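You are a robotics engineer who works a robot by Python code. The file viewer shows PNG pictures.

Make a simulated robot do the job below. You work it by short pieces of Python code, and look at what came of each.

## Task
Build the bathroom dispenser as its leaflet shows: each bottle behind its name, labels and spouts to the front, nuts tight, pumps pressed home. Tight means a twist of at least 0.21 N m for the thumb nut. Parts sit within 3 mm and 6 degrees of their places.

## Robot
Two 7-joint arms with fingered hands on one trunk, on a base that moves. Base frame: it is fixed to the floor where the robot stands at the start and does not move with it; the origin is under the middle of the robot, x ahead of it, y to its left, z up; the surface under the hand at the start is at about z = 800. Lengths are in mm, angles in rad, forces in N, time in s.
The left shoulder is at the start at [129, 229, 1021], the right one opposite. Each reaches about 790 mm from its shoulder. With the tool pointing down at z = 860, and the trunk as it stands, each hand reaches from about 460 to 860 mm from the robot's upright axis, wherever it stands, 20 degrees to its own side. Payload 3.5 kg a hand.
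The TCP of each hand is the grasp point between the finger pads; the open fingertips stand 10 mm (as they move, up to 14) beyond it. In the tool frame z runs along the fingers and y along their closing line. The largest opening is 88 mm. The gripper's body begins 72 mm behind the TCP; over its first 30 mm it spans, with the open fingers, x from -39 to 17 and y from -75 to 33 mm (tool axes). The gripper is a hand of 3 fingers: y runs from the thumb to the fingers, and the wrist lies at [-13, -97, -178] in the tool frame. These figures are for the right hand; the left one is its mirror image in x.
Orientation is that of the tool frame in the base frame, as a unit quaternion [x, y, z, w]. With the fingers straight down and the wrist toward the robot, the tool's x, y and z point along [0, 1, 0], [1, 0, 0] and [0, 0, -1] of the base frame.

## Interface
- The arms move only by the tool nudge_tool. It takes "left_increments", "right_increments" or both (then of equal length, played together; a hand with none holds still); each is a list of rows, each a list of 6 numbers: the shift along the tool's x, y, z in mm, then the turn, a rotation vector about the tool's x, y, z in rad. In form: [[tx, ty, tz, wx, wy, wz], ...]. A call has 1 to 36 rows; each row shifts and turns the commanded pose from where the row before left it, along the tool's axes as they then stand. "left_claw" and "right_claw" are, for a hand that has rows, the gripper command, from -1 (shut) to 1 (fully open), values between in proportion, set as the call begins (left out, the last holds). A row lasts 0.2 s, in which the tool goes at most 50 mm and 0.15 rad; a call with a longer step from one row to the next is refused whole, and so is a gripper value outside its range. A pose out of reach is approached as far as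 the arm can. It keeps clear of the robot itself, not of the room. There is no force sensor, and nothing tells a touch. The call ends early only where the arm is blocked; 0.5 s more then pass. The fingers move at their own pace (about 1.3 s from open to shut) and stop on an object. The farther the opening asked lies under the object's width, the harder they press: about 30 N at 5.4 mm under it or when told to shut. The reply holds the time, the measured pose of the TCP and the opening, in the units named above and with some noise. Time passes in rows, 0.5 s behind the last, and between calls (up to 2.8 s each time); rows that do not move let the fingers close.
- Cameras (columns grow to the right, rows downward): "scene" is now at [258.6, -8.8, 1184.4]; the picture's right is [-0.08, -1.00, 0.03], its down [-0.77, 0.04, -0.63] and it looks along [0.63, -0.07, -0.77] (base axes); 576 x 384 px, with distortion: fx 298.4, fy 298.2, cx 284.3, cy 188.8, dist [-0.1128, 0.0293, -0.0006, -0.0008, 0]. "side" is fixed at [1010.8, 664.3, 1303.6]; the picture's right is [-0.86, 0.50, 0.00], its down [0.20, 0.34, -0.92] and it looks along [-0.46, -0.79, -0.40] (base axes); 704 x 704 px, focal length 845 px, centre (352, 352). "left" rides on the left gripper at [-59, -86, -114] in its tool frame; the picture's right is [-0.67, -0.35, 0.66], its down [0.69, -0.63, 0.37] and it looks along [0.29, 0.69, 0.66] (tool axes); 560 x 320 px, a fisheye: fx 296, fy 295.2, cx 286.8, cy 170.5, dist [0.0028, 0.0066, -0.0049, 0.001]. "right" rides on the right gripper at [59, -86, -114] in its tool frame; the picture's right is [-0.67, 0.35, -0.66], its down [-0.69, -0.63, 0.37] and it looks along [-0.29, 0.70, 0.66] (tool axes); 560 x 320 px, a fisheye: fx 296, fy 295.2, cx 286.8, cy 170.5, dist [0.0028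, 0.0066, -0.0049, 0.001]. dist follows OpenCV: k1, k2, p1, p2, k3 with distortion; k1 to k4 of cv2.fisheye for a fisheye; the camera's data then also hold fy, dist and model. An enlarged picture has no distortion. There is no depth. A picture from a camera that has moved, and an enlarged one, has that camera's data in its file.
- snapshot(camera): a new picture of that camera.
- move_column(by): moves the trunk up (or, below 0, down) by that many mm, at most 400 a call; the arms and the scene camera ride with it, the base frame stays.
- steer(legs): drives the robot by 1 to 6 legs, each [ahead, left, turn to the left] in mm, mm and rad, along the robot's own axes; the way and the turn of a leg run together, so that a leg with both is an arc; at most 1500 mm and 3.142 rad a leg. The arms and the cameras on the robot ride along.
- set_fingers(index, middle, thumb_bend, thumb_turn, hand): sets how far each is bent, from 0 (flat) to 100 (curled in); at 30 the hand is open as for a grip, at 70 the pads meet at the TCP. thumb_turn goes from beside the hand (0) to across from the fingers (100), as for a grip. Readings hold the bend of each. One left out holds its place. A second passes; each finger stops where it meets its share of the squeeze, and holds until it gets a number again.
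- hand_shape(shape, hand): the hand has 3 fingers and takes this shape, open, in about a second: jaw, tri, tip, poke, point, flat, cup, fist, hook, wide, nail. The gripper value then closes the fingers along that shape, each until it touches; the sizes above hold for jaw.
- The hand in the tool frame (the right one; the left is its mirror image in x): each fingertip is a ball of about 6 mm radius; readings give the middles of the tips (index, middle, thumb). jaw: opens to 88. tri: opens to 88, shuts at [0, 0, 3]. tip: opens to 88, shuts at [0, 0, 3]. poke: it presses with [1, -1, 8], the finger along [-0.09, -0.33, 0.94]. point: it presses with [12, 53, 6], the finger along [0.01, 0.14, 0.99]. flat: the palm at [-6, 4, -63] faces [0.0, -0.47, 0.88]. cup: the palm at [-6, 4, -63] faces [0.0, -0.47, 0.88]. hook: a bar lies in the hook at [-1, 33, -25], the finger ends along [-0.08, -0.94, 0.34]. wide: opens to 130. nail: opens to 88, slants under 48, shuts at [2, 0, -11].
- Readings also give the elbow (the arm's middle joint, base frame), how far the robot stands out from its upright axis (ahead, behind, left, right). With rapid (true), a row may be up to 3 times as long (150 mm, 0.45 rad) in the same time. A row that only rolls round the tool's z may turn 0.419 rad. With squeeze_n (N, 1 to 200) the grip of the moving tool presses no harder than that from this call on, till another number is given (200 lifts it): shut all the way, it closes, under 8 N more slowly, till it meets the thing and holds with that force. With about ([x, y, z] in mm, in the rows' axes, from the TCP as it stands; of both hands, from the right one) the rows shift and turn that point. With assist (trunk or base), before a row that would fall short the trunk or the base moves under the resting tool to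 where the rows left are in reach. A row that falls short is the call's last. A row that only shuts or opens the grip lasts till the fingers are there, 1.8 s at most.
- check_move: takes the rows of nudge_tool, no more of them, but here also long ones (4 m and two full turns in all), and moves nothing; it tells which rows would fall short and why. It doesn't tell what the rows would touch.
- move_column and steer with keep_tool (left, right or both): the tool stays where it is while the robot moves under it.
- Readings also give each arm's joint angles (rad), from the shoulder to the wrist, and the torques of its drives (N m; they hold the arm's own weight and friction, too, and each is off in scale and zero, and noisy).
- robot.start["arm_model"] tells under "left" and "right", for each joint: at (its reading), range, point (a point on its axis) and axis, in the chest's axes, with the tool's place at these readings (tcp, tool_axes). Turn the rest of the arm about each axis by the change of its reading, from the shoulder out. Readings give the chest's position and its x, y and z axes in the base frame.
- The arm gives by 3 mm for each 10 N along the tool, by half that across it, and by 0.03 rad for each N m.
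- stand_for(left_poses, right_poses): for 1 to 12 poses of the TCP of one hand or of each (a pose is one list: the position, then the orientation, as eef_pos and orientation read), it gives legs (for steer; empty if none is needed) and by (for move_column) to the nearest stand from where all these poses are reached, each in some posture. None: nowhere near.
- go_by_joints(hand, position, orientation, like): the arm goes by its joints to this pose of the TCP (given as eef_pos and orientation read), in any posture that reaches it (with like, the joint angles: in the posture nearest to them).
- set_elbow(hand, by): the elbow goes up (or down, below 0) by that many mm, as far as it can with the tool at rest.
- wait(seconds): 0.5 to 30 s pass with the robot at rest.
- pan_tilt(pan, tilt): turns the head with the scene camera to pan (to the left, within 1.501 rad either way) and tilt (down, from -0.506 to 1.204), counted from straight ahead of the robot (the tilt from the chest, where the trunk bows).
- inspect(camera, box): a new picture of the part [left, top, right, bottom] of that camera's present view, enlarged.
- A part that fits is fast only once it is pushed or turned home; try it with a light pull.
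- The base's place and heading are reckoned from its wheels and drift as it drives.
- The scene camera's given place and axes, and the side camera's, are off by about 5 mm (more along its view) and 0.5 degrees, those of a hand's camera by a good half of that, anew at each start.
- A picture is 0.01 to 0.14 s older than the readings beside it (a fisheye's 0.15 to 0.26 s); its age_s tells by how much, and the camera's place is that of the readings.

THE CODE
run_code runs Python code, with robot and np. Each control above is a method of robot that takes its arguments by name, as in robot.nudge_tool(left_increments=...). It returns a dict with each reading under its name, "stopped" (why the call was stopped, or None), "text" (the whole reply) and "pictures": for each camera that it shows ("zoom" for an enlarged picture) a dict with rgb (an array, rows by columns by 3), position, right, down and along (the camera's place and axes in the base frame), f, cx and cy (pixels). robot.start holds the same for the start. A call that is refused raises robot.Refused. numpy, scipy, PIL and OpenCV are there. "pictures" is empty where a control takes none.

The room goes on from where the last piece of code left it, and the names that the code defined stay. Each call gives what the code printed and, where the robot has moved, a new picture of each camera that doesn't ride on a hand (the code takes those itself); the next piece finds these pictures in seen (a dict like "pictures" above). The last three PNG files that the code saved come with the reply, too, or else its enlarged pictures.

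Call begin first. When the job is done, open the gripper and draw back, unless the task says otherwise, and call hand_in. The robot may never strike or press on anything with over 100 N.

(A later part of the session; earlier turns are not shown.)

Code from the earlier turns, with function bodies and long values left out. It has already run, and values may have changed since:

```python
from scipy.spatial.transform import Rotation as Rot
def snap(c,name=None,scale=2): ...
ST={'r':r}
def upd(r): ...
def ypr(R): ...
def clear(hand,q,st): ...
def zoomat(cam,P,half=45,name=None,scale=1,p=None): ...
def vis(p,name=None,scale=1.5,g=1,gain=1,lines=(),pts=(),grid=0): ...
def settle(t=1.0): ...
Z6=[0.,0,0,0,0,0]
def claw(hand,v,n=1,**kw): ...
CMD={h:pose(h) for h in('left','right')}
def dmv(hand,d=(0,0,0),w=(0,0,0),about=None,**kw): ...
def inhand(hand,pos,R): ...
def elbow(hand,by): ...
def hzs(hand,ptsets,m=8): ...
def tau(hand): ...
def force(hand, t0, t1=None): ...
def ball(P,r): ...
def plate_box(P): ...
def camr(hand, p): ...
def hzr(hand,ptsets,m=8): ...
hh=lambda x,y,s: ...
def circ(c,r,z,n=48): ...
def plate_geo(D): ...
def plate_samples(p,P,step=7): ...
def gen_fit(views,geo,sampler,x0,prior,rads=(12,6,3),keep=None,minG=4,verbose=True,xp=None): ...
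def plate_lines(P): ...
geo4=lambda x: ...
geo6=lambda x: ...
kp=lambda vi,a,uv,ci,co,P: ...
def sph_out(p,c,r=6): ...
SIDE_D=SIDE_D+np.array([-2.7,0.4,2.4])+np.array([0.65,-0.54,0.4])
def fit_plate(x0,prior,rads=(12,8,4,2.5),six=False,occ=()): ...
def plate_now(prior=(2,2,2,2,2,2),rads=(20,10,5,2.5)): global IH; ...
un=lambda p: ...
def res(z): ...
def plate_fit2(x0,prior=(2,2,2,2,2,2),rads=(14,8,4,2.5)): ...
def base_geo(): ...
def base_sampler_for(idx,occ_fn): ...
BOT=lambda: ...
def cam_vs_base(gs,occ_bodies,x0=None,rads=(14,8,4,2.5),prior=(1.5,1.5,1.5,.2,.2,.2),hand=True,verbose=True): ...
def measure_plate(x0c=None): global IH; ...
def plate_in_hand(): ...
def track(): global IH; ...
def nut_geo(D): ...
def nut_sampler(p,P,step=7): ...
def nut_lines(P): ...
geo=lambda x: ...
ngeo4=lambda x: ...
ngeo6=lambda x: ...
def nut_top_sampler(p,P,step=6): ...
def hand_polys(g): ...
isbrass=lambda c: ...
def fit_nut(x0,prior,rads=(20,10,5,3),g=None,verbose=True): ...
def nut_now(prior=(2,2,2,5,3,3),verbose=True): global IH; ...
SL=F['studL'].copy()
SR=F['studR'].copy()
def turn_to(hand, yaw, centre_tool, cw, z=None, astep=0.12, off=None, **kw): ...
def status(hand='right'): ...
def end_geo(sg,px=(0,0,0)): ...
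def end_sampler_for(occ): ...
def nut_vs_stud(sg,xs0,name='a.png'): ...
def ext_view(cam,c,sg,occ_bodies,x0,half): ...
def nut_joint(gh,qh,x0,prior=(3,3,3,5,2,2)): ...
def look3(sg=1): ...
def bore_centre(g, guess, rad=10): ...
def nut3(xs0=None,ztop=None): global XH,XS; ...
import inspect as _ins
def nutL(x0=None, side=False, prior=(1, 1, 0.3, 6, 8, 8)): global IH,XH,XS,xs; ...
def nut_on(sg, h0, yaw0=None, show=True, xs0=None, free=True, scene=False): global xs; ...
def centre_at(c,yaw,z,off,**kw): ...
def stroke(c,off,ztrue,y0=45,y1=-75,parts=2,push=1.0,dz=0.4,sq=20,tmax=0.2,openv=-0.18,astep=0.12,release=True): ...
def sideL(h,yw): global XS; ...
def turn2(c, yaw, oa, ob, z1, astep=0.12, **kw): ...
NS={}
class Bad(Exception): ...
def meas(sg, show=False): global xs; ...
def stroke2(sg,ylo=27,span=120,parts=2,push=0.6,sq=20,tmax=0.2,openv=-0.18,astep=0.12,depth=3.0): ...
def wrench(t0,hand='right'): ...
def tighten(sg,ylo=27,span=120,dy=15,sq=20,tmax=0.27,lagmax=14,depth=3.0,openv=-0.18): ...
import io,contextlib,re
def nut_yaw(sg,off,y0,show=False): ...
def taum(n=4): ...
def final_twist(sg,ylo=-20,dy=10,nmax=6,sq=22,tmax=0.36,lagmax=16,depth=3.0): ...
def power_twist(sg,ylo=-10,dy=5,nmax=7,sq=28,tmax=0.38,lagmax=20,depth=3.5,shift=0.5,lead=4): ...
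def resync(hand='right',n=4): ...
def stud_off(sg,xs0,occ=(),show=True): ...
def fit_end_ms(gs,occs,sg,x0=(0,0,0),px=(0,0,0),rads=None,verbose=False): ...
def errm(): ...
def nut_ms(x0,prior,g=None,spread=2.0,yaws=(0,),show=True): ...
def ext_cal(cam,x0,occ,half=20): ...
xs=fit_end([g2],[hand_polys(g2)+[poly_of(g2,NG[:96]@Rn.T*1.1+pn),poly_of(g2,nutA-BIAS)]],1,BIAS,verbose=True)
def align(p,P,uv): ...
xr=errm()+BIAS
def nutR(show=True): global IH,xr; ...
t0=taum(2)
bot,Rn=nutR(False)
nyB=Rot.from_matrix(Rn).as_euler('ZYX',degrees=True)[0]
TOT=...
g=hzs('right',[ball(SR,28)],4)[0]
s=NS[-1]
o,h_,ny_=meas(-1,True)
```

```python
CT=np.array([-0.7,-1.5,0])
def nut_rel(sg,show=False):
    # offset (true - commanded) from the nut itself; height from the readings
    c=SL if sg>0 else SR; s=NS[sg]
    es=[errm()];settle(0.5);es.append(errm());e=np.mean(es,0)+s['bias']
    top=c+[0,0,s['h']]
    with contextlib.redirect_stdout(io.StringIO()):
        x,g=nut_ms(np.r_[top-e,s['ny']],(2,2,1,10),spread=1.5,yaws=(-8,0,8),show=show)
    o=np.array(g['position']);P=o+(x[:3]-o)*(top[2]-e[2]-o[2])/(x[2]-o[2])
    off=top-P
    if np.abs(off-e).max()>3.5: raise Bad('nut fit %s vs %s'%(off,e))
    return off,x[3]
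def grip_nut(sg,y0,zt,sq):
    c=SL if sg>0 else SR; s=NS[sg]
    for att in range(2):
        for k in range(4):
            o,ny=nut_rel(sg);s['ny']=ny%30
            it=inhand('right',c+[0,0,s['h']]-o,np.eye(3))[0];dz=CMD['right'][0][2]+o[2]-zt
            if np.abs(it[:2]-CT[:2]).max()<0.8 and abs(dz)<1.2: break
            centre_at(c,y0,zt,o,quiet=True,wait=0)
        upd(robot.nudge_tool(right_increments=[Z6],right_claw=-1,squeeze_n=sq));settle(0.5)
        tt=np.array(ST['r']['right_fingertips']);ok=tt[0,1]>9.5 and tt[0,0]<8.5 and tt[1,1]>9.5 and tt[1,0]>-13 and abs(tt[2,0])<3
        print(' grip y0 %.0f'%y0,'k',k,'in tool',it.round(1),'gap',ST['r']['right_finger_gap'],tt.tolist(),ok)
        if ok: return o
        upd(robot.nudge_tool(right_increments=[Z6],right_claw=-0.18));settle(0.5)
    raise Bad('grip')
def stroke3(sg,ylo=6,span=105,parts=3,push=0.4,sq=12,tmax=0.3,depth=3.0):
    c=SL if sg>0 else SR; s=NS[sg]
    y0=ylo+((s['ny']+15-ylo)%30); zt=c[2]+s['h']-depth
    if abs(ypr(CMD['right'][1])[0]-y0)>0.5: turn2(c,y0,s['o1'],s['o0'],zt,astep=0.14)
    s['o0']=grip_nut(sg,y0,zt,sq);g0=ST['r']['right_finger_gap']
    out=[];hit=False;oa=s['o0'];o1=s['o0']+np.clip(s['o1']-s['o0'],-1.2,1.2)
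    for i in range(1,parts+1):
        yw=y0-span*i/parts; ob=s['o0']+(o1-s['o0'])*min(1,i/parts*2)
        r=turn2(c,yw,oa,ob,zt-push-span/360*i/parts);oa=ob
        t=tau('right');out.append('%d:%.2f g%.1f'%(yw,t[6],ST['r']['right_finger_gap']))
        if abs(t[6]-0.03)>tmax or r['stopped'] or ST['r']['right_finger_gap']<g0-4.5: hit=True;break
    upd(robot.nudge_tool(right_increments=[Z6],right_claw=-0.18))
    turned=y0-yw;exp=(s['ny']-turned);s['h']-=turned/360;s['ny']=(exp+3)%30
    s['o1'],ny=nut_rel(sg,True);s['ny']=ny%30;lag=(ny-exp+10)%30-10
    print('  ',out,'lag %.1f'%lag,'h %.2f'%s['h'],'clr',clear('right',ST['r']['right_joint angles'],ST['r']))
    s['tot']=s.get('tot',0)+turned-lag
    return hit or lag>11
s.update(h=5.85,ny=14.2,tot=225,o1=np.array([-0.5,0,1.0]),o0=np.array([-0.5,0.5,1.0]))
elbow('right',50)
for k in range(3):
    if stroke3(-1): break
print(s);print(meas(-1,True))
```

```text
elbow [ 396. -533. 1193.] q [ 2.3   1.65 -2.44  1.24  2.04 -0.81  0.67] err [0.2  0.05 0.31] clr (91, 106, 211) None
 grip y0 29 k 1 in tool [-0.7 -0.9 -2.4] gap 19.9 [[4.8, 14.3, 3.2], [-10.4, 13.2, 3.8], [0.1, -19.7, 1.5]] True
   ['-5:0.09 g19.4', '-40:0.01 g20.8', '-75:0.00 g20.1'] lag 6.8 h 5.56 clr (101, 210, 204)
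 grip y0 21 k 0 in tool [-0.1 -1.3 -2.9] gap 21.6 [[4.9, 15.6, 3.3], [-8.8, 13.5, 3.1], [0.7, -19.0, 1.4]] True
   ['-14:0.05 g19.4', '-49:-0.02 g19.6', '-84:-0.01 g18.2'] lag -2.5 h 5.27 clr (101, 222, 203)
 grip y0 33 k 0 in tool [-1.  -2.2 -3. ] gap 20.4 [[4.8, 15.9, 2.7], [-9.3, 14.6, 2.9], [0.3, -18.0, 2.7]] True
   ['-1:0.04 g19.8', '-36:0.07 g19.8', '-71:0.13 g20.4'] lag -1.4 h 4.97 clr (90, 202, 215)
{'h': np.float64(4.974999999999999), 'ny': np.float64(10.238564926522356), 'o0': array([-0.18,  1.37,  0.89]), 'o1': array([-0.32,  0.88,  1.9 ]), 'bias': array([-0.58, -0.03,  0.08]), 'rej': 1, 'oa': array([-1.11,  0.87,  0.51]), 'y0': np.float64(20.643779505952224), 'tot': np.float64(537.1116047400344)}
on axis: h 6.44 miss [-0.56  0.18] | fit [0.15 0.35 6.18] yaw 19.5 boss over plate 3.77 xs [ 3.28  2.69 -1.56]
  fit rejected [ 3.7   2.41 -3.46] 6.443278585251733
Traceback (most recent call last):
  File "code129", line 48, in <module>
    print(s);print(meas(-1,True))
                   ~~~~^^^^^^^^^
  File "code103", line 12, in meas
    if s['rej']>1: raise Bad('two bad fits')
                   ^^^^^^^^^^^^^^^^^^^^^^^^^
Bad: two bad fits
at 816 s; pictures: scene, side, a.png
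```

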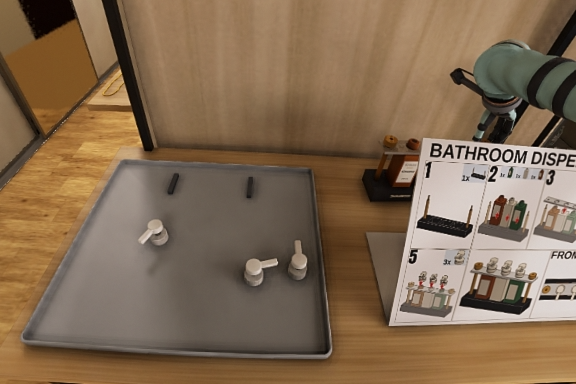

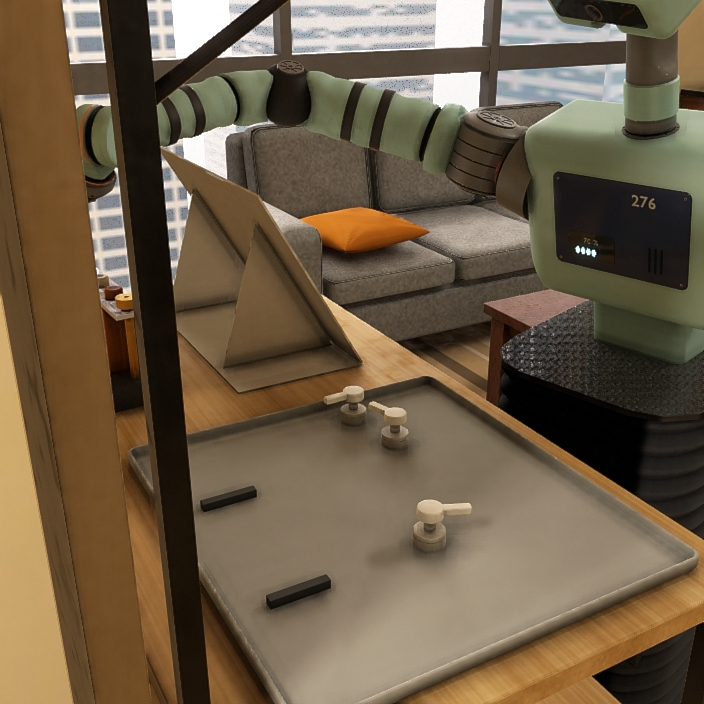

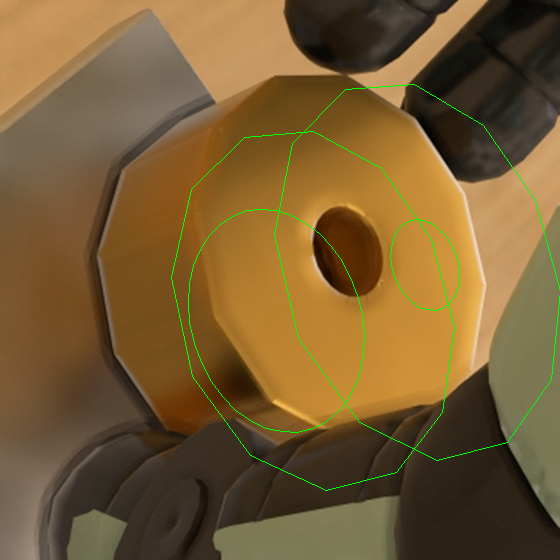

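```python
s['rej']=0
for k in range(5):
    if stroke3(-1): break
y0=6+((s['ny']+15-6)%30)
turn2(SR,y0,s['o1'],s['o0'],SR[2]+s['h']-3,astep=0.14);settle(0.5)
print(s['tot'],s['h']);print(meas(-1,True))
```

```text
grip y0 25 k 1 in tool [-0.4 -1.1 -3. ] gap 20.4 [[5.6, 15.6, 2.3], [-10.2, 14.2, 3.1], [0.1, -18.2, 1.3]] True
   ['-9:0.18 g19.5', '-44:0.19 g19.5', '-79:0.13 g19.6'] lag 4.2 h 4.68 clr (91, 214, 214)
 grip y0 21 k 1 in tool [-1.4 -1.9 -2.8] gap 17.7 [[5.6, 13.0, 2.9], [-8.8, 14.0, 4.3], [0.2, -18.7, 3.3]] True
   ['-13:-0.07 g17.9', '-48:-0.12 g18.4', '-83:-0.08 g18.3'] lag -1.1 h 4.39 clr (93, 222, 212)
 grip y0 35 k 0 in tool [-0.5 -1.7 -3.5] gap 18.1 [[5.0, 15.4, 2.9], [-10.4, 14.0, 4.0], [-0.4, -17.3, 2.7]] True
   ['0:0.10 g19.3', '-34:0.04 g18.7', '-69:0.05 g19.4'] lag 7.4 h 4.10 clr (85, 195, 221)
right cmd [ 776.02 -555.58  944.92] [27.6  0.   0. ] err [-3.52 -0.22  1.48] [ 0.18  0.29 -0.02] gap 35.7 q [ 1.52  1.64 -1.45  0.89  2.65 -1.21 -0.43] elb [ 413. -541. 1128.] clr (74, 69, 230)
right cmd [ 775.56 -554.66  944.88] [27.6  0.   0. ] err [-2.86 -0.64  1.72] [ 0.18  0.29 -0.02] gap 35.7 q [ 1.52  1.64 -1.45  0.89  2.65 -1.21 -0.43] elb [ 413. -541. 1128.] clr (74, 69, 230)
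 grip y0 28 k 2 in tool [ 0.1 -2.1 -2.9] gap 19.1 [[5.1, 14.2, 4.4], [-10.5, 12.9, 3.2], [-0.3, -18.5, 2.0]] True
   ['-7:0.10 g19.2', '-42:0.11 g19.1', '-77:0.10 g18.2'] lag -1.5 h 3.81 clr (86, 211, 219)
 grip y0 36 k 2 in tool [-0.6 -1.2 -2.7] gap 20.3 [[5.6, 13.9, 2.9], [-9.4, 13.6, 3.5], [0.5, -19.4, 1.8]] True
   ['0:-0.01 g18.4', '-34:-0.11 g18.1', '-69:-0.06 g17.9'] lag 1.5 h 3.52 clr (77, 196, 227)
1051.5625915727123 3.516666666666665
on axis: h 3.07 miss [0.03 0.27] | fit [-0.46  0.35  3.61] yaw 12.7 boss over plate 0.39 xs [-2.85  0.06 -0.23]
(array([-2.85,  0.06, -0.23]), np.float64(3.0720400774702057), np.float64(12.741341722812738))
at 889 s; pictures: scene, side, a.png
```

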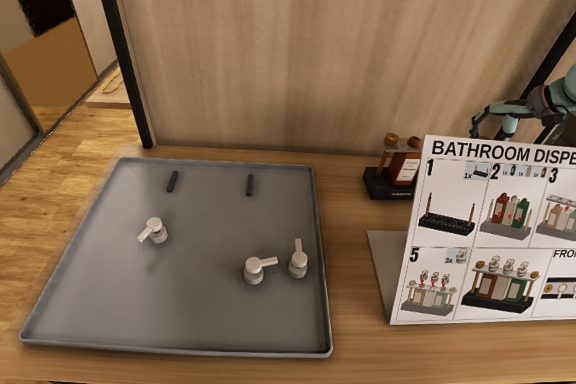

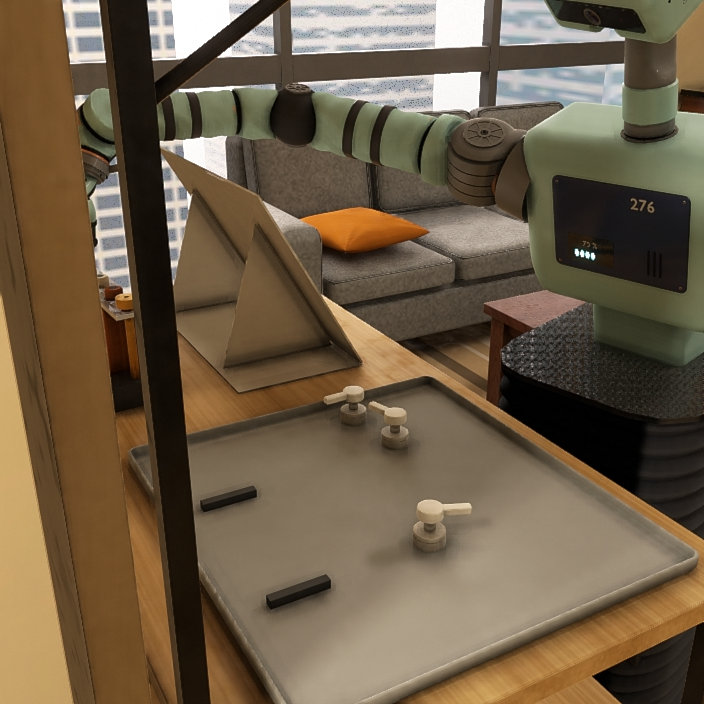

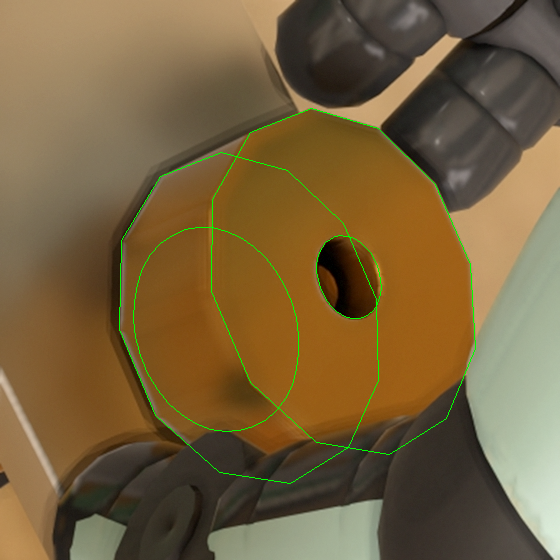

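```python
s['o0']=xs.copy()
turn2(SR,-15,s['o0'],s['o0'],SR[2]+s['h']-3,astep=0.14);elbow('right',70)
s['o1']=s['o0'].copy();s['h']=3.35
for k in range(4):
    if stroke3(-1,ylo=2,span=90,push=0.2): break
    if s['h']<2.8: s['h']=2.8
print(s)
```

```text
elbow [ 399. -530. 1196.] q [ 2.37  1.63 -2.56  1.24  2.07 -0.78  0.66] err [-1.49 -0.24 -0.04] clr (90, 106, 212) None
 grip y0 28 k 1 in tool [-1.  -1.3 -2.4] gap 17.9 [[5.9, 11.1, 4.2], [-8.9, 13.5, 3.5], [0.3, -20.1, 1.9]] True
   ['-2:-0.02 g17.0', '-32:-0.02 g16.6', '-62:-0.13 g17.2'] lag 5.2 h 3.10 clr (91, 184, 213)
 grip y0 3 k 0 in tool [-0.8 -1.4 -2.8] gap 21.2 [[4.8, 14.5, 3.2], [-9.0, 14.0, 3.5], [-0.2, -19.4, 2.1]] True
   ['-26:0.01 g20.4', '-56:0.03 g20.3', '-86:0.19 g19.7'] lag 4.5 h 2.85 clr (97, 226, 207)
right cmd [ 775.44 -554.95  943.93] [7.13 0.   0.  ] err [-2.64 -1.55  1.37] [0.05 0.57 0.41] gap 36.1 q [ 1.73  1.71 -1.73  1.13  2.31 -0.94  0.05] elb [ 390. -551. 1154.] clr (79, 81, 226)
 grip y0 7 k 2 in tool [-1.1 -1.2 -2.6] gap 20.2 [[5.7, 14.6, 2.9], [-9.7, 14.2, 2.6], [-0.6, -18.5, 1.4]] True
   ['-22:0.03 g19.8', '-52:0.03 g19.1', '-82:0.10 g18.6'] lag 3.1 h 2.60 clr (96, 220, 208)
 grip y0 10 k 0 in tool [-0.2 -1.8 -3.6] gap 18.6 [[4.8, 14.2, 2.9], [-9.2, 12.8, 2.5], [0.5, -18.6, 3.1]] True
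   ['-20:0.07 g17.5', '-50:0.12 g18.3', '-80:0.06 g17.3'] lag 7.0 h 2.55 clr (98, 215, 206)
{'h': 2.8, 'ny': np.float64(1.4213220946677172), 'o0': array([-1.98, -0.93,  1.08]), 'o1': array([-2.49,  0.2 ,  2.09]), 'bias': array([-0.75,  0.38,  0.35]), 'rej': 0, 'oa': array([-1.11,  0.87,  0.51]), 'y0': np.float64(20.643779505952224), 'tot': np.float64(1391.8158408506533)}
at 939 s; pictures: scene, side, a.png
```

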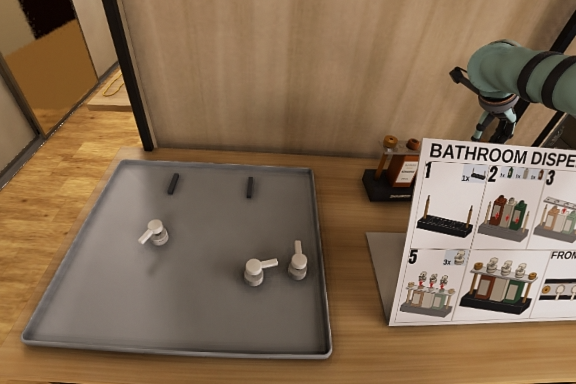

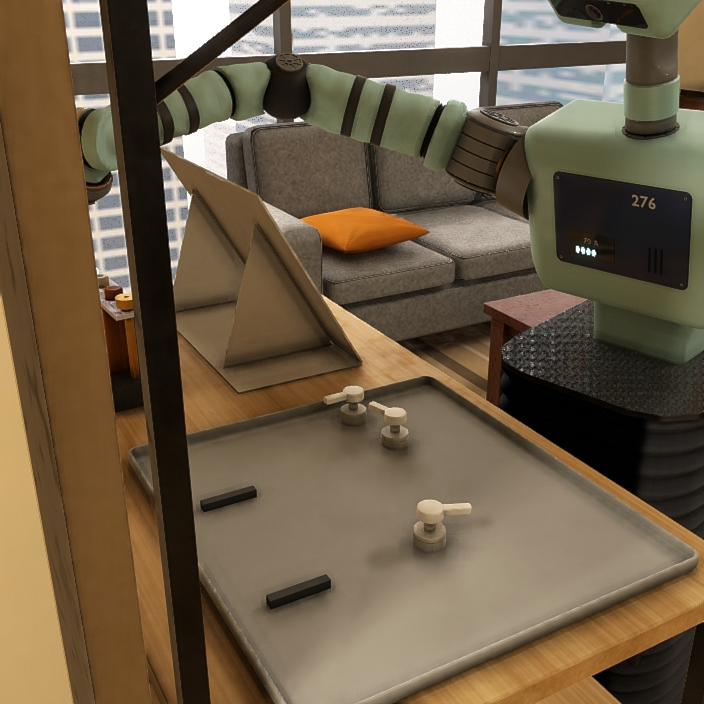

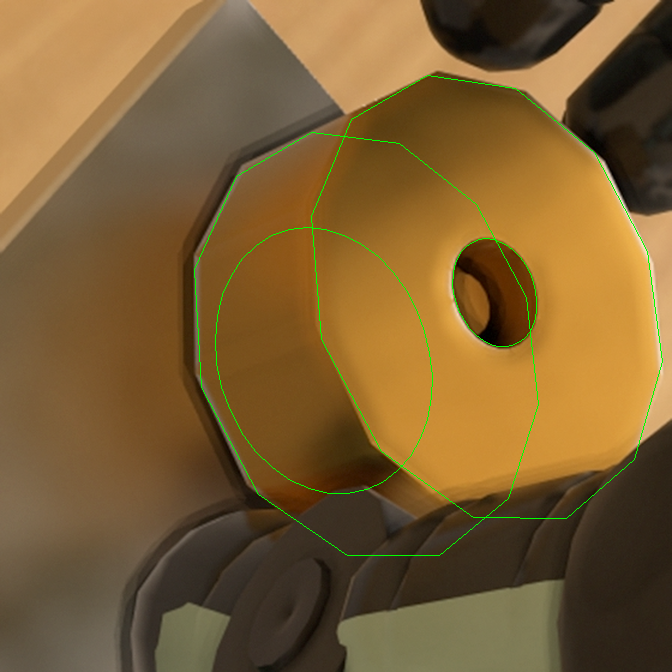

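```python
def power2(sg,ylo=-15,dy=10,nmax=6,sq=24,tmax=0.36,lagmax=20,depth=3.3,shift=0.3,lead=4):
    c=SL if sg>0 else SR; s=NS[sg]
    y0=ylo+((s['ny']+15+lead-ylo)%30); zt=c[2]+s['h']-depth
    turn2(c,y0+8,s['o1'],s['o0'],zt,astep=0.14);turn2(c,y0,s['o0'],s['o0'],zt);settle(0.5)
    if clear('right',ST['r']['right_joint angles'],ST['r'])[0]<80: elbow('right',50)
    o=s['o0'];TF=[taum(2)]
    for i in (nmax/2,nmax):
        turn_to('right',y0-dy*i,CT,c-o);TF.append(taum(2))
    TF=np.array(TF);ii=np.arange(nmax+1);TF=np.array([np.polyval(np.polyfit([0,nmax/2,nmax],TF[:,j],2),ii) for j in range(7)]).T
    turn2(c,y0+8,o,o,zt,astep=0.14);turn2(c,y0,o,o,zt)
    o=grip_nut(sg,y0,zt,sq);s['o0']=o.copy();n00=s['ny']
    n0=nut_yaw(sg,o,n00);n=n0;W=wrench(TF[0])[0];g0=ST['r']['right_finger_gap'];print(' y0 %.1f nut open %.1f shut %.1f'%(y0,n00,n0),'gap',g0,'W',W.round(2))
    for i in range(1,nmax+1):
        yw=y0-dy*i;sh=min(shift*i,2.0)
        r=turn_to('right',yw,CT+[sh,0,0],c-o)
        t=0.5*(tau('right')+taum(1));ST['r']['right_joint torques']=list(t)
        n=nut_yaw(sg,o,n-dy*0.5,show=True);lag=n-n0+dy*i;W=wrench(TF[i])[0];R=CMD['right'][1]
        print('  yaw %.0f dtau7 %.2f'%(yw,(t-TF[i])[6]),'turned %.1f lag %.1f'%(n0-n,lag),'gap',ST['r']['right_finger_gap'],'Ftool',(R.T@W[:3]).round(1),'Mz %.2f'%W[5],'tips x',[q[0] for q in ST['r']['right_fingertips']])
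        if -W[5]>tmax or lag>lagmax or r['stopped'] or ST['r']['right_finger_gap']<g0-5: break
    turn_to('right',yw+min(max(lag,0),8)*0.5,CT+[sh*0.3,0,0],c-o)
    claw('right',-0.15);settle(0.5)
    n=nut_yaw(sg,o,n,show=True);s['ny']=n%30;s['o1']=o.copy();print(' nut turned in all %.1f'%(n00-n))
power2(-1)
```

```text
grip y0 -10 k 0 in tool [-0.3 -2.  -3.6] gap 15.6 [[7.6, 11.7, 2.5], [-9.3, 13.3, 3.1], [-0.2, -18.7, 3.1]] True
 y0 -9.6 nut open 28.0 shut 28.0 gap 15.6 W [-0.83 -0.71  0.09 -0.03  0.02 -0.04]
  yaw -20 dtau7 -0.05 turned -3.6 lag 13.6 gap 13.6 Ftool [ 0.6 -1.6  0.3] Mz 0.08 tips x [12.1, -9.3, 0.3]
  yaw -30 dtau7 -0.10 turned -9.3 lag 29.3 gap 13.7 Ftool [-3.3 -4.5 -0.9] Mz -0.07 tips x [7.2, -9.3, 3.0]
right gap 38.5 tips [[4.7, 25.2, 2.9], [-8.9, 25.4, 3.2], [0.5, -26.1, 1.9]] bend [53.0, 53.0, 52.0, 100.0] None
 nut turned in all -10.2
at 960 s; pictures: scene, side, a.png
```

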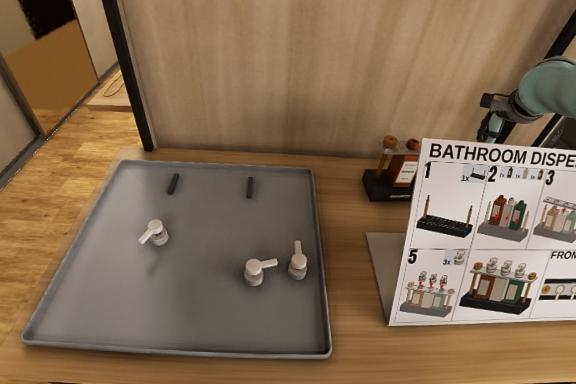

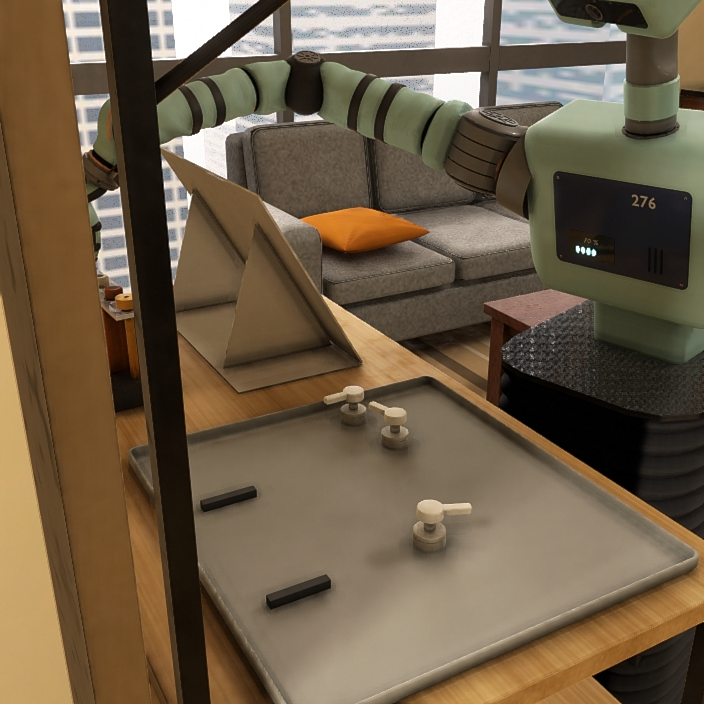

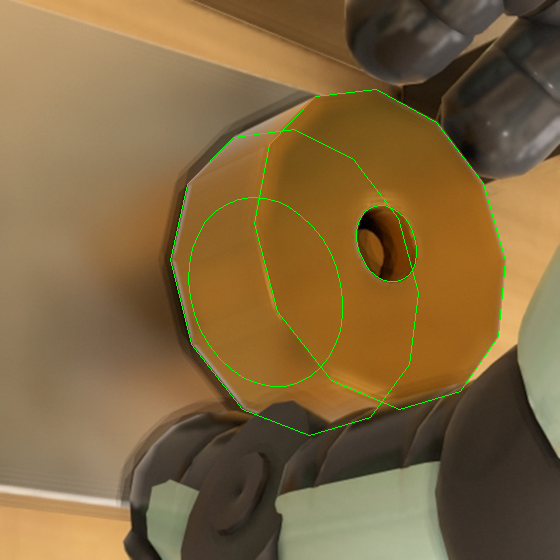

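```python
CT=np.array([0.9,-1.5,0])
power2(-1,ylo=-5,dy=10,nmax=7,sq=22,shift=0.1,lead=5,lagmax=32)
```

```text
elbow [ 396. -537. 1187.] q [ 2.28  1.66 -2.46  1.18  2.33 -0.77  0.19] err [-1.91 -2.01  0.8 ] clr (87, 89, 216) None
 grip y0 -2 k 3 in tool [ 1.  -2.6 -4.4] gap 17.9 [[5.2, 14.4, 3.2], [-9.3, 12.9, 3.3], [0.1, -16.7, 1.6]] True
 y0 -1.8 nut open 7.8 shut 8.1 gap 17.9 W [-4.39 -0.74  4.47  0.05 -0.11 -0.  ]
  yaw -12 dtau7 -0.02 turned 2.8 lag 7.2 gap 15.9 Ftool [-4.2 -2.8 -4.4] Mz -0.03 tips x [5.7, -10.8, -1.4]
  yaw -22 dtau7 0.07 turned 13.9 lag 6.1 gap 16.1 Ftool [-3.5  0.4 -4.2] Mz -0.09 tips x [3.3, -8.9, -1.2]
  yaw -32 dtau7 0.03 turned 22.7 lag 7.3 gap 16.1 Ftool [-4.4  0.1 -2.8] Mz -0.10 tips x [3.3, -8.9, -1.2]
  yaw -42 dtau7 0.07 turned 30.5 lag 9.5 gap 16.1 Ftool [-2.7  0.3 -0.8] Mz -0.14 tips x [3.3, -8.9, -1.2]
  yaw -52 dtau7 0.03 turned 41.4 lag 8.6 gap 15.8 Ftool [-3.9  1.5 -0.4] Mz -0.15 tips x [3.3, -10.3, -1.2]
  yaw -62 dtau7 0.11 turned 48.5 lag 11.5 gap 15.5 Ftool [-2.1  1.5 -1.1] Mz -0.18 tips x [3.3, -10.3, -2.4]
  yaw -72 dtau7 0.11 turned 55.4 lag 14.6 gap 15.4 Ftool [-2.9  2.9 -0.9] Mz -0.22 tips x [3.3, -10.3, -2.4]
right gap 35.6 tips [[4.4, 24.5, 3.5], [-9.0, 24.7, 3.7], [-0.1, -26.2, 3.2]] bend [53.0, 54.0, 54.0, 100.0] None
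 nut turned in all 54.4
at 991 s; pictures: scene, side, a.png
```

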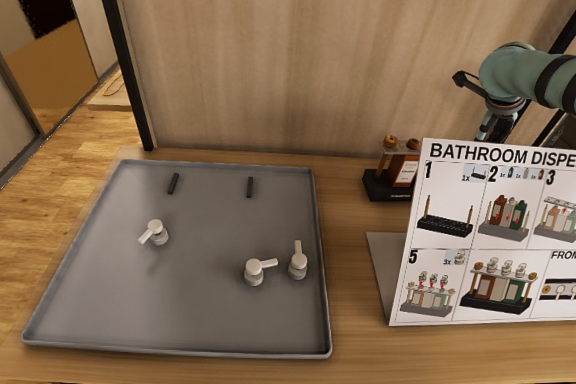

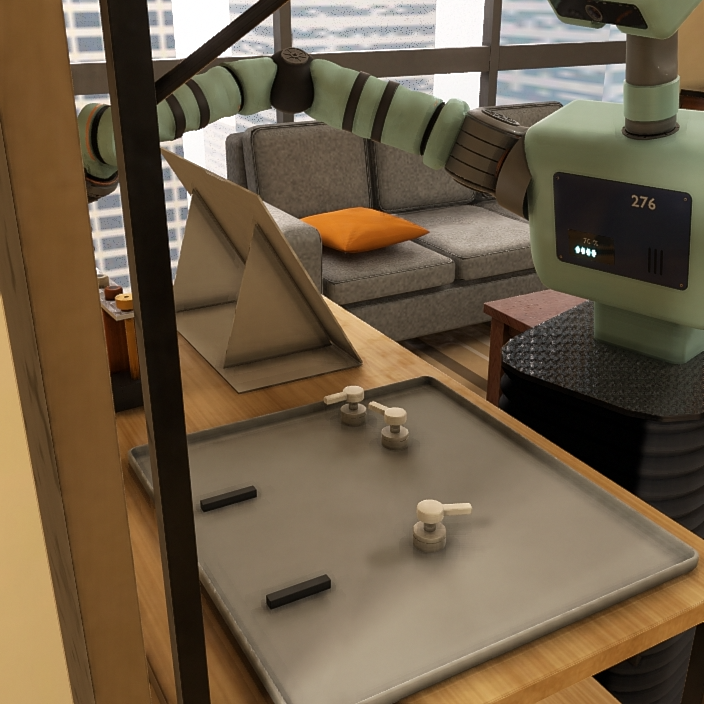

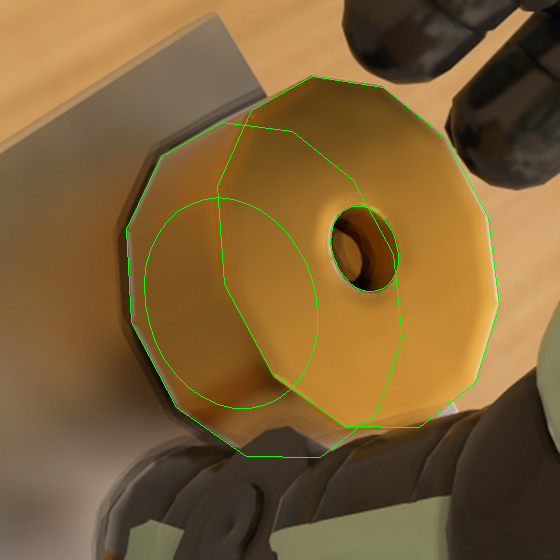

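```python
power2(-1,ylo=-10,dy=8,nmax=8,sq=28,shift=0.15,lead=6,lagmax=27,tmax=0.37)
```

```text
grip y0 4 k 2 in tool [ 0.8 -1.3 -3.3] gap 17.2 [[12.7, 10.4, 2.0], [-10.0, 13.6, 2.8], [1.3, -17.6, 2.8]] False
 grip y0 4 k 0 in tool [ 0.9 -1.2 -2.8] gap 17.7 [[7.5, 14.2, 3.2], [-9.0, 15.2, 2.9], [0.9, -15.8, 1.3]] True
 y0 4.4 nut open 13.1 shut 14.0 gap 17.7 W [ 2.83 -0.42  1.38 -0.01 -0.01 -0.02]
  yaw -4 dtau7 0.00 turned 0.2 lag 7.8 gap 17.4 Ftool [-3.8  4.  -1. ] Mz -0.10 tips x [1.6, -10.0, -1.0]
  yaw -12 dtau7 -0.03 turned 14.2 lag 1.8 gap 17.9 Ftool [-7.8  2.4 -1.8] Mz -0.25 tips x [1.6, -11.8, 0.1]
  yaw -20 dtau7 -0.08 turned 28.1 lag -4.1 gap 18.0 Ftool [-8.2  3.9 -3.8] Mz -0.15 tips x [4.0, -11.8, 0.1]
  yaw -28 dtau7 -0.02 turned 17.9 lag 14.1 gap 17.8 Ftool [-8.5  5.8 -3.8] Mz -0.22 tips x [5.2, -10.5, -2.7]
  yaw -36 dtau7 0.11 turned 15.4 lag 24.6 gap 16.3 Ftool [-1.   0.3 -2. ] Mz -0.16 tips x [1.7, -8.5, -1.7]
  yaw -44 dtau7 0.11 turned 16.7 lag 31.3 gap 17.2 Ftool [-3.8  0.7 -2.7] Mz -0.27 tips x [1.7, -8.4, -3.7]
right gap 38.4 tips [[5.1, 25.3, 2.0], [-9.9, 24.1, 2.9], [-0.4, -25.1, 2.0]] bend [53.0, 54.0, 51.0, 100.0] None
 nut turned in all 14.6
at 1022 s; pictures: scene, side, a.png
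```

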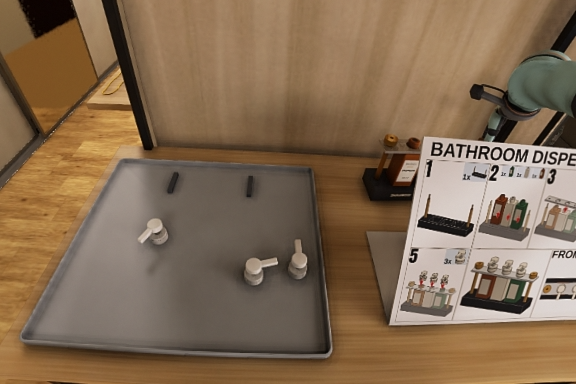

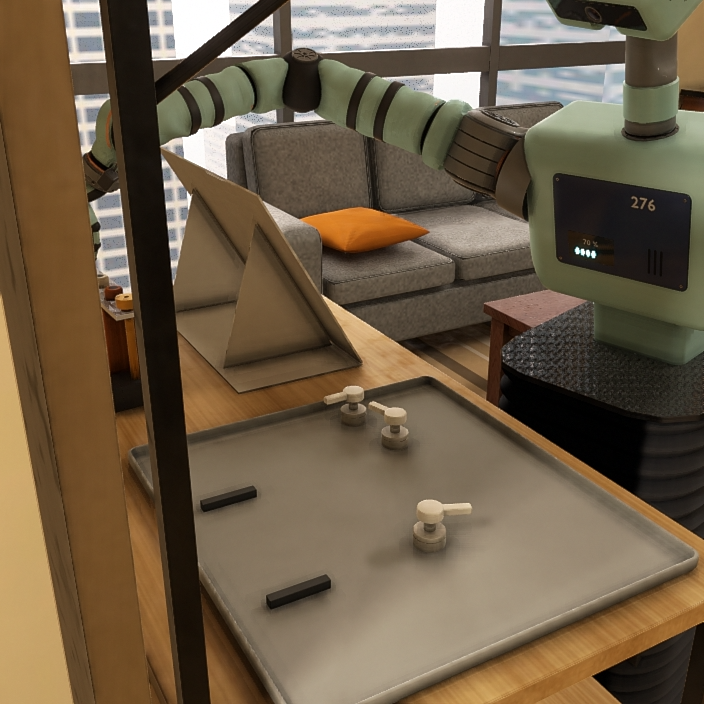

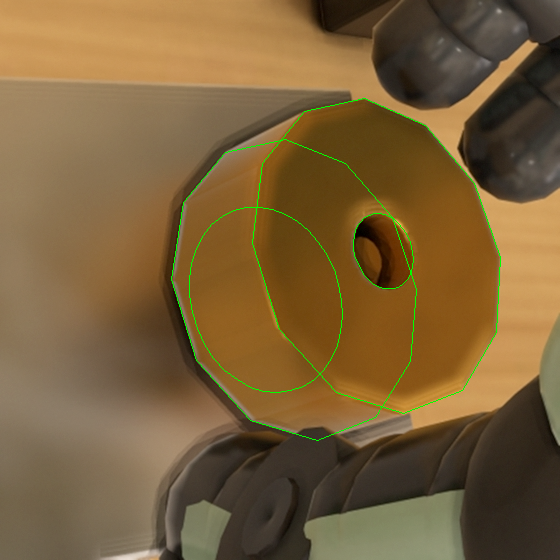

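```python
CT=np.array([0.3,-1.5,0])
power2(-1,ylo=-25,dy=6,nmax=7,sq=26,shift=0.35,lead=3,lagmax=27,tmax=0.38,depth=3.6)
```

```text
right cmd [ 776.   -556.08  943.27] [-13.51   0.     0.  ] err [-0.6  -3.12  0.33] [0.04 0.32 0.69] gap 38.7 q [ 1.99  1.71 -2.02  1.25  1.96 -0.9   0.68] elb [ 391. -546. 1168.] clr (80, 104, 225)
right cmd [ 775.22 -554.99  943.91] [-13.51   0.     0.  ] err [-2.12 -2.61 -0.21] [-0.03  0.41  0.6 ] gap 38.7 q [ 1.99  1.72 -2.02  1.26  1.94 -0.91  0.69] elb [ 387. -547. 1171.] clr (81, 103, 224)
 grip y0 -14 k 2 in tool [ 0.3 -1.3 -4.1] gap 20.0 [[4.8, 15.5, 2.7], [-10.5, 13.9, 4.2], [-0.3, -18.0, 1.9]] True
 y0 -13.5 nut open 28.6 shut 28.9 gap 20.0 W [ 0.75 -1.26  0.45 -0.03  0.02 -0.01]
  yaw -20 dtau7 -0.01 turned 0.1 lag 5.9 gap 18.2 Ftool [-2.6  2.5 -0.6] Mz -0.07 tips x [5.5, -9.4, -0.7]
  yaw -26 dtau7 0.00 turned 0.7 lag 11.3 gap 18.1 Ftool [-2.   0.9 -0.9] Mz -0.09 tips x [5.0, -8.8, -0.7]
  yaw -32 dtau7 0.13 turned 0.9 lag 17.1 gap 17.3 Ftool [-0.5  2.3 -2.7] Mz -0.13 tips x [4.1, -10.4, -1.6]
  yaw -38 dtau7 0.13 turned 0.2 lag 23.8 gap 17.0 Ftool [-0.4  0.8 -1.4] Mz -0.17 tips x [4.4, -9.0, -3.5]
  yaw -44 dtau7 0.23 turned 1.1 lag 28.9 gap 17.0 Ftool [ 0.6  1.4 -1.1] Mz -0.23 tips x [4.4, -9.0, -3.5]
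right gap 38.3 tips [[4.0, 24.3, 2.7], [-9.1, 25.1, 2.7], [-0.5, -25.7, 1.8]] bend [53.0, 53.0, 52.0, 100.0] None
 nut turned in all 0.2
at 1046 s; pictures: scene, side, a.png
```

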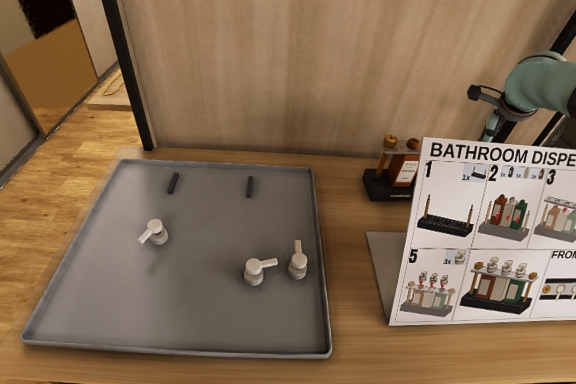

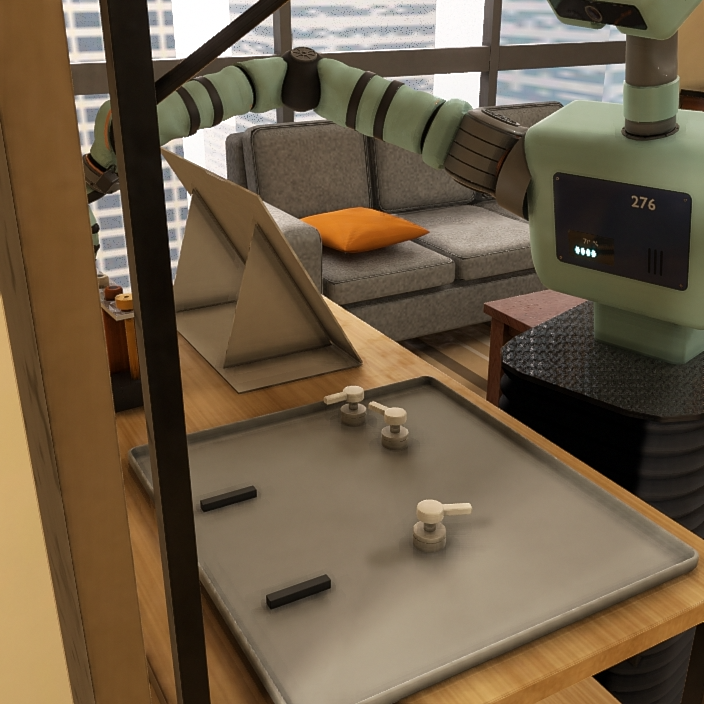

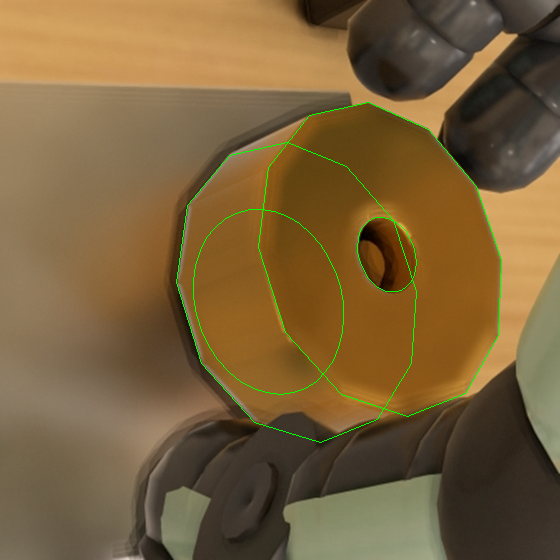

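```python
src=_ins.getsource(power2).replace('min(shift*i,2.0)','min(shift*i,smax)').replace('lead=4):','lead=4,smax=2.0):')
exec(src)
CT=np.array([0.0,-1.5,0])
power2(-1,ylo=-25,dy=6,nmax=8,sq=30,shift=0.8,lead=3,lagmax=34,tmax=0.40,depth=3.6,smax=4.5)
```

```text
right cmd [ 776.27 -555.8   944.19] [-13.62   0.     0.  ] err [-2.67 -2.4  -0.79] [0.11 0.23 0.55] gap 38.7 q [ 1.92  1.72 -1.93  1.26  1.93 -0.92  0.7 ] elb [ 388. -546. 1166.] clr (79, 102, 225)
 grip y0 -14 k 1 in tool [ 0.8 -1.6 -4.4] gap 18.2 [[6.1, 13.9, 3.0], [-10.2, 13.5, 3.3], [-0.3, -18.1, 2.1]] True
 y0 -13.6 nut open 28.4 shut 28.8 gap 18.2 W [ 0.   -1.2   1.29 -0.01 -0.01 -0.02]
  yaw -20 dtau7 -0.01 turned -0.1 lag 6.1 gap 15.3 Ftool [-1.3  1.3 -1.4] Mz -0.04 tips x [5.8, -10.4, -1.7]
  yaw -26 dtau7 0.06 turned 0.7 lag 11.3 gap 14.6 Ftool [ 0.6  0.4 -2. ] Mz -0.05 tips x [5.9, -9.2, 0.2]
  yaw -32 dtau7 0.11 turned -0.1 lag 18.1 gap 13.9 Ftool [ 1.9  1.3 -2.1] Mz -0.06 tips x [5.9, -9.2, -3.1]
  yaw -38 dtau7 0.07 turned 0.0 lag 24.0 gap 13.2 Ftool [-1.7  0.4 -2.6] Mz -0.14 tips x [5.1, -9.2, -3.5]
  yaw -44 dtau7 0.10 turned 1.4 lag 28.6 gap 12.7 Ftool [-2.9 -1.6 -2.2] Mz -0.26 tips x [5.1, -8.6, -3.5]
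right gap 37.7 tips [[5.4, 24.3, 4.0], [-8.7, 23.9, 2.5], [0.4, -25.5, 2.1]] bend [53.0, 53.0, 51.0, 100.0] None
 nut turned in all 0.4
at 1068 s; pictures: scene, side, a.png
```

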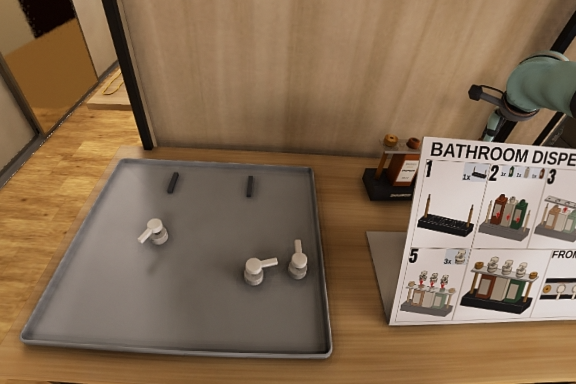

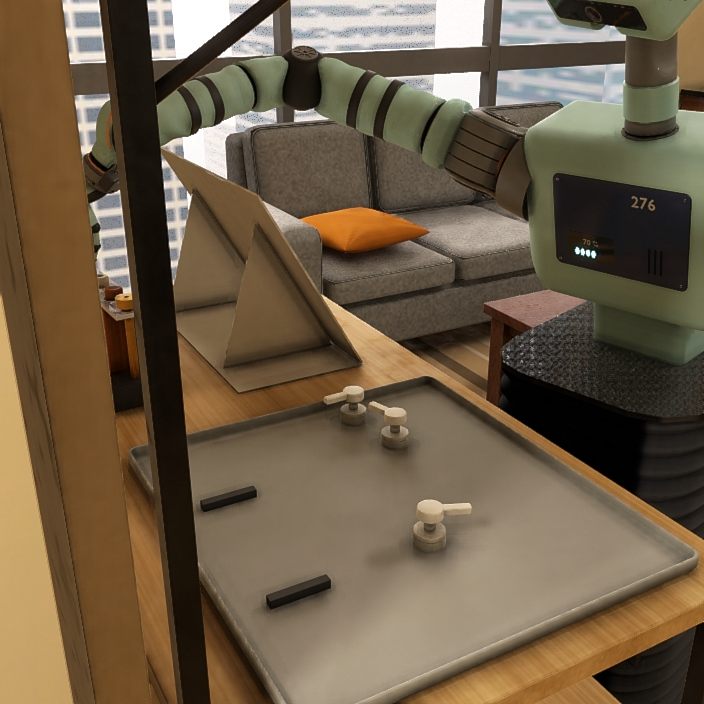

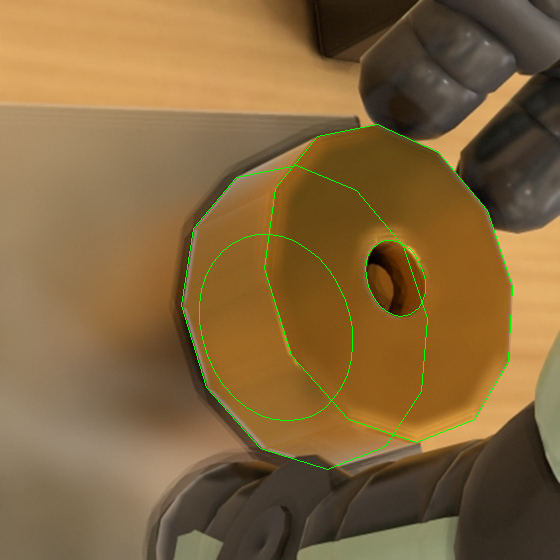

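```python
CT=np.array([0.9,-1.5,0])
power2(-1,ylo=-5,dy=7,nmax=8,sq=21,shift=0.15,lead=5,lagmax=34,tmax=0.38,depth=2.6,smax=2)
```

```text
elbow [ 409. -533. 1177.] q [ 2.07  1.62 -2.29  0.98  2.83 -0.94 -0.45] err [-1.   -1.44  1.17] clr (86, 74, 218) None
right cmd [ 773.9  -555.95  945.81] [17.98  0.    0.  ] err [-1.6  -3.45  0.29] [0.02 0.41 0.41] gap 37.5 q [ 1.77  1.69 -1.79  1.01  2.59 -1.03 -0.29] elb [ 402. -545. 1153.] clr (80, 72, 225)
 grip y0 18 k 3 in tool [ 0.7 -3.  -3.5] gap 17.1 [[3.7, 14.2, 3.4], [-8.9, 13.0, 2.8], [0.4, -17.6, 2.0]] True
 y0 18.0 nut open 28.1 shut 28.7 gap 17.1 W [-3.88  0.02  2.4   0.02 -0.07  0.02]
  yaw 11 dtau7 0.01 turned 0.0 lag 7.0 gap 16.4 Ftool [ 0.3 -5.6 -0.5] Mz -0.04 tips x [6.4, -8.9, -2.8]
  yaw 4 dtau7 0.05 turned 4.0 lag 10.0 gap 14.7 Ftool [-3.1 -2.8 -1.7] Mz -0.19 tips x [10.7, -10.6, -2.0]
  yaw -3 dtau7 -0.14 turned 1.2 lag 19.8 gap 11.4 Ftool [-11.3  -5.4  -3.6] Mz -0.27 tips x [2.8, -8.5, 11.2]
right gap 35.9 tips [[5.1, 25.2, 3.3], [-8.2, 25.4, 3.4], [1.9, -19.0, 1.4]] bend [53.0, 53.0, 54.0, 100.0] None
 nut turned in all 0.6
at 1097 s; pictures: scene, side, a.png
```

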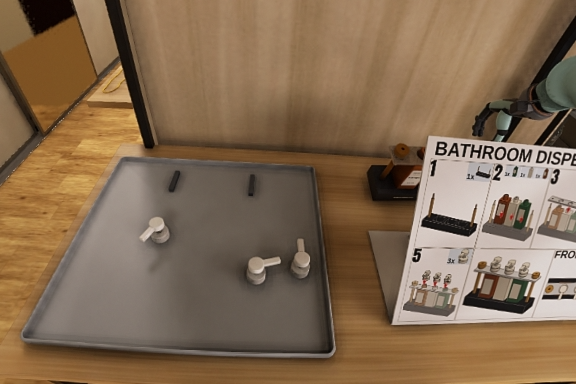

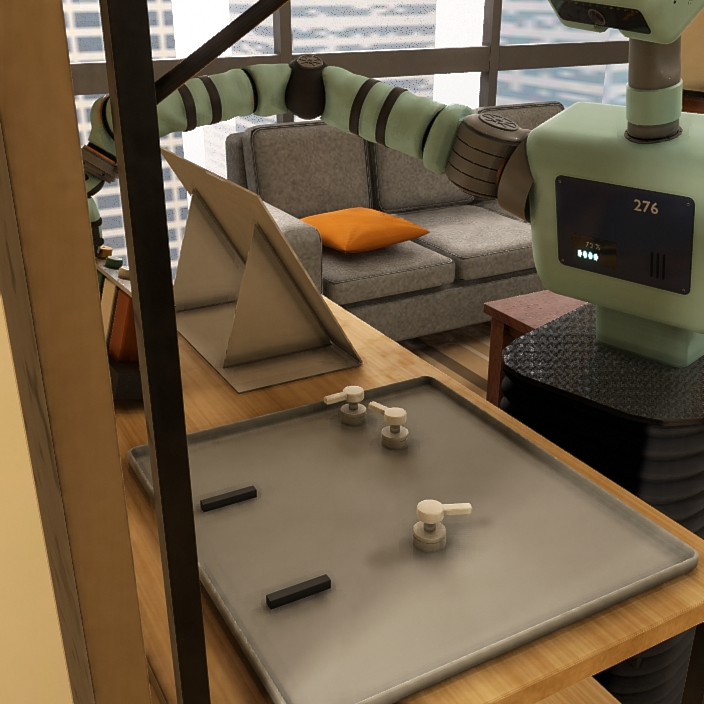

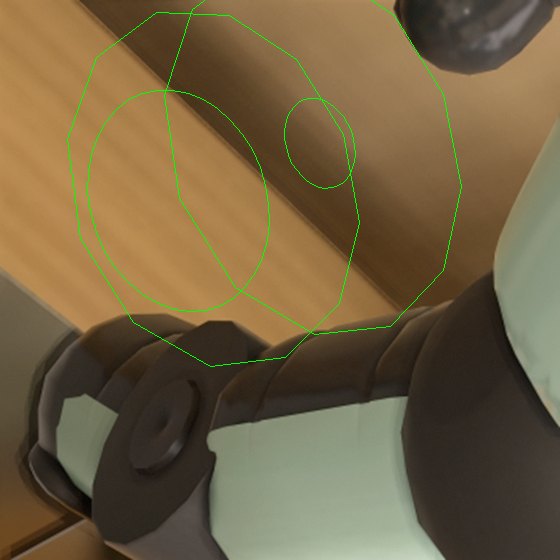

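```python
g=snap('right');vis(g,'a.png',2.4,0.8,1.3)
g1=zoomat('side',np.array([740,-400,890])-SIDE_D,130);vis(g1,'b.png',1.3,0.8,1.3)
g2=zoomat('scene',np.array([745,-350,890]),75);vis(g2,'c.png',1.8,0.8,1.3)
print({k:v for k,v in ST['r'].items() if k.startswith('right')});print(CMD['right'][0],ypr(CMD['right'][1]))
```

```text
{'right_eef_pos': [774.7, -546.9, 951.8], 'right_orientation': [0.703, 0.711, -0.001, -0.003], 'right_finger_gap': 35.9, 'right_shape': 'jaw', 'right_bend': [53.0, 53.0, 55.0, 100.0], 'right_fingertips': [[5.1, 25.2, 3.3], [-8.2, 25.4, 3.4], [1.3, -22.2, 2.5]], 'right_joint angles': [1.874, 1.73, -1.859, 1.19, 2.183, -0.92, 0.272], 'right_joint torques': [-0.19, 12.59, -2.84, -8.54, -3.58, -2.67, -1.17], 'right_elbow': [392.2, -547.8, 1157.0]}
[ 773.97 -556.66  945.94] [0.98 0.   0.  ]
at 1097 s; pictures: a.png, b.png, c.png
```

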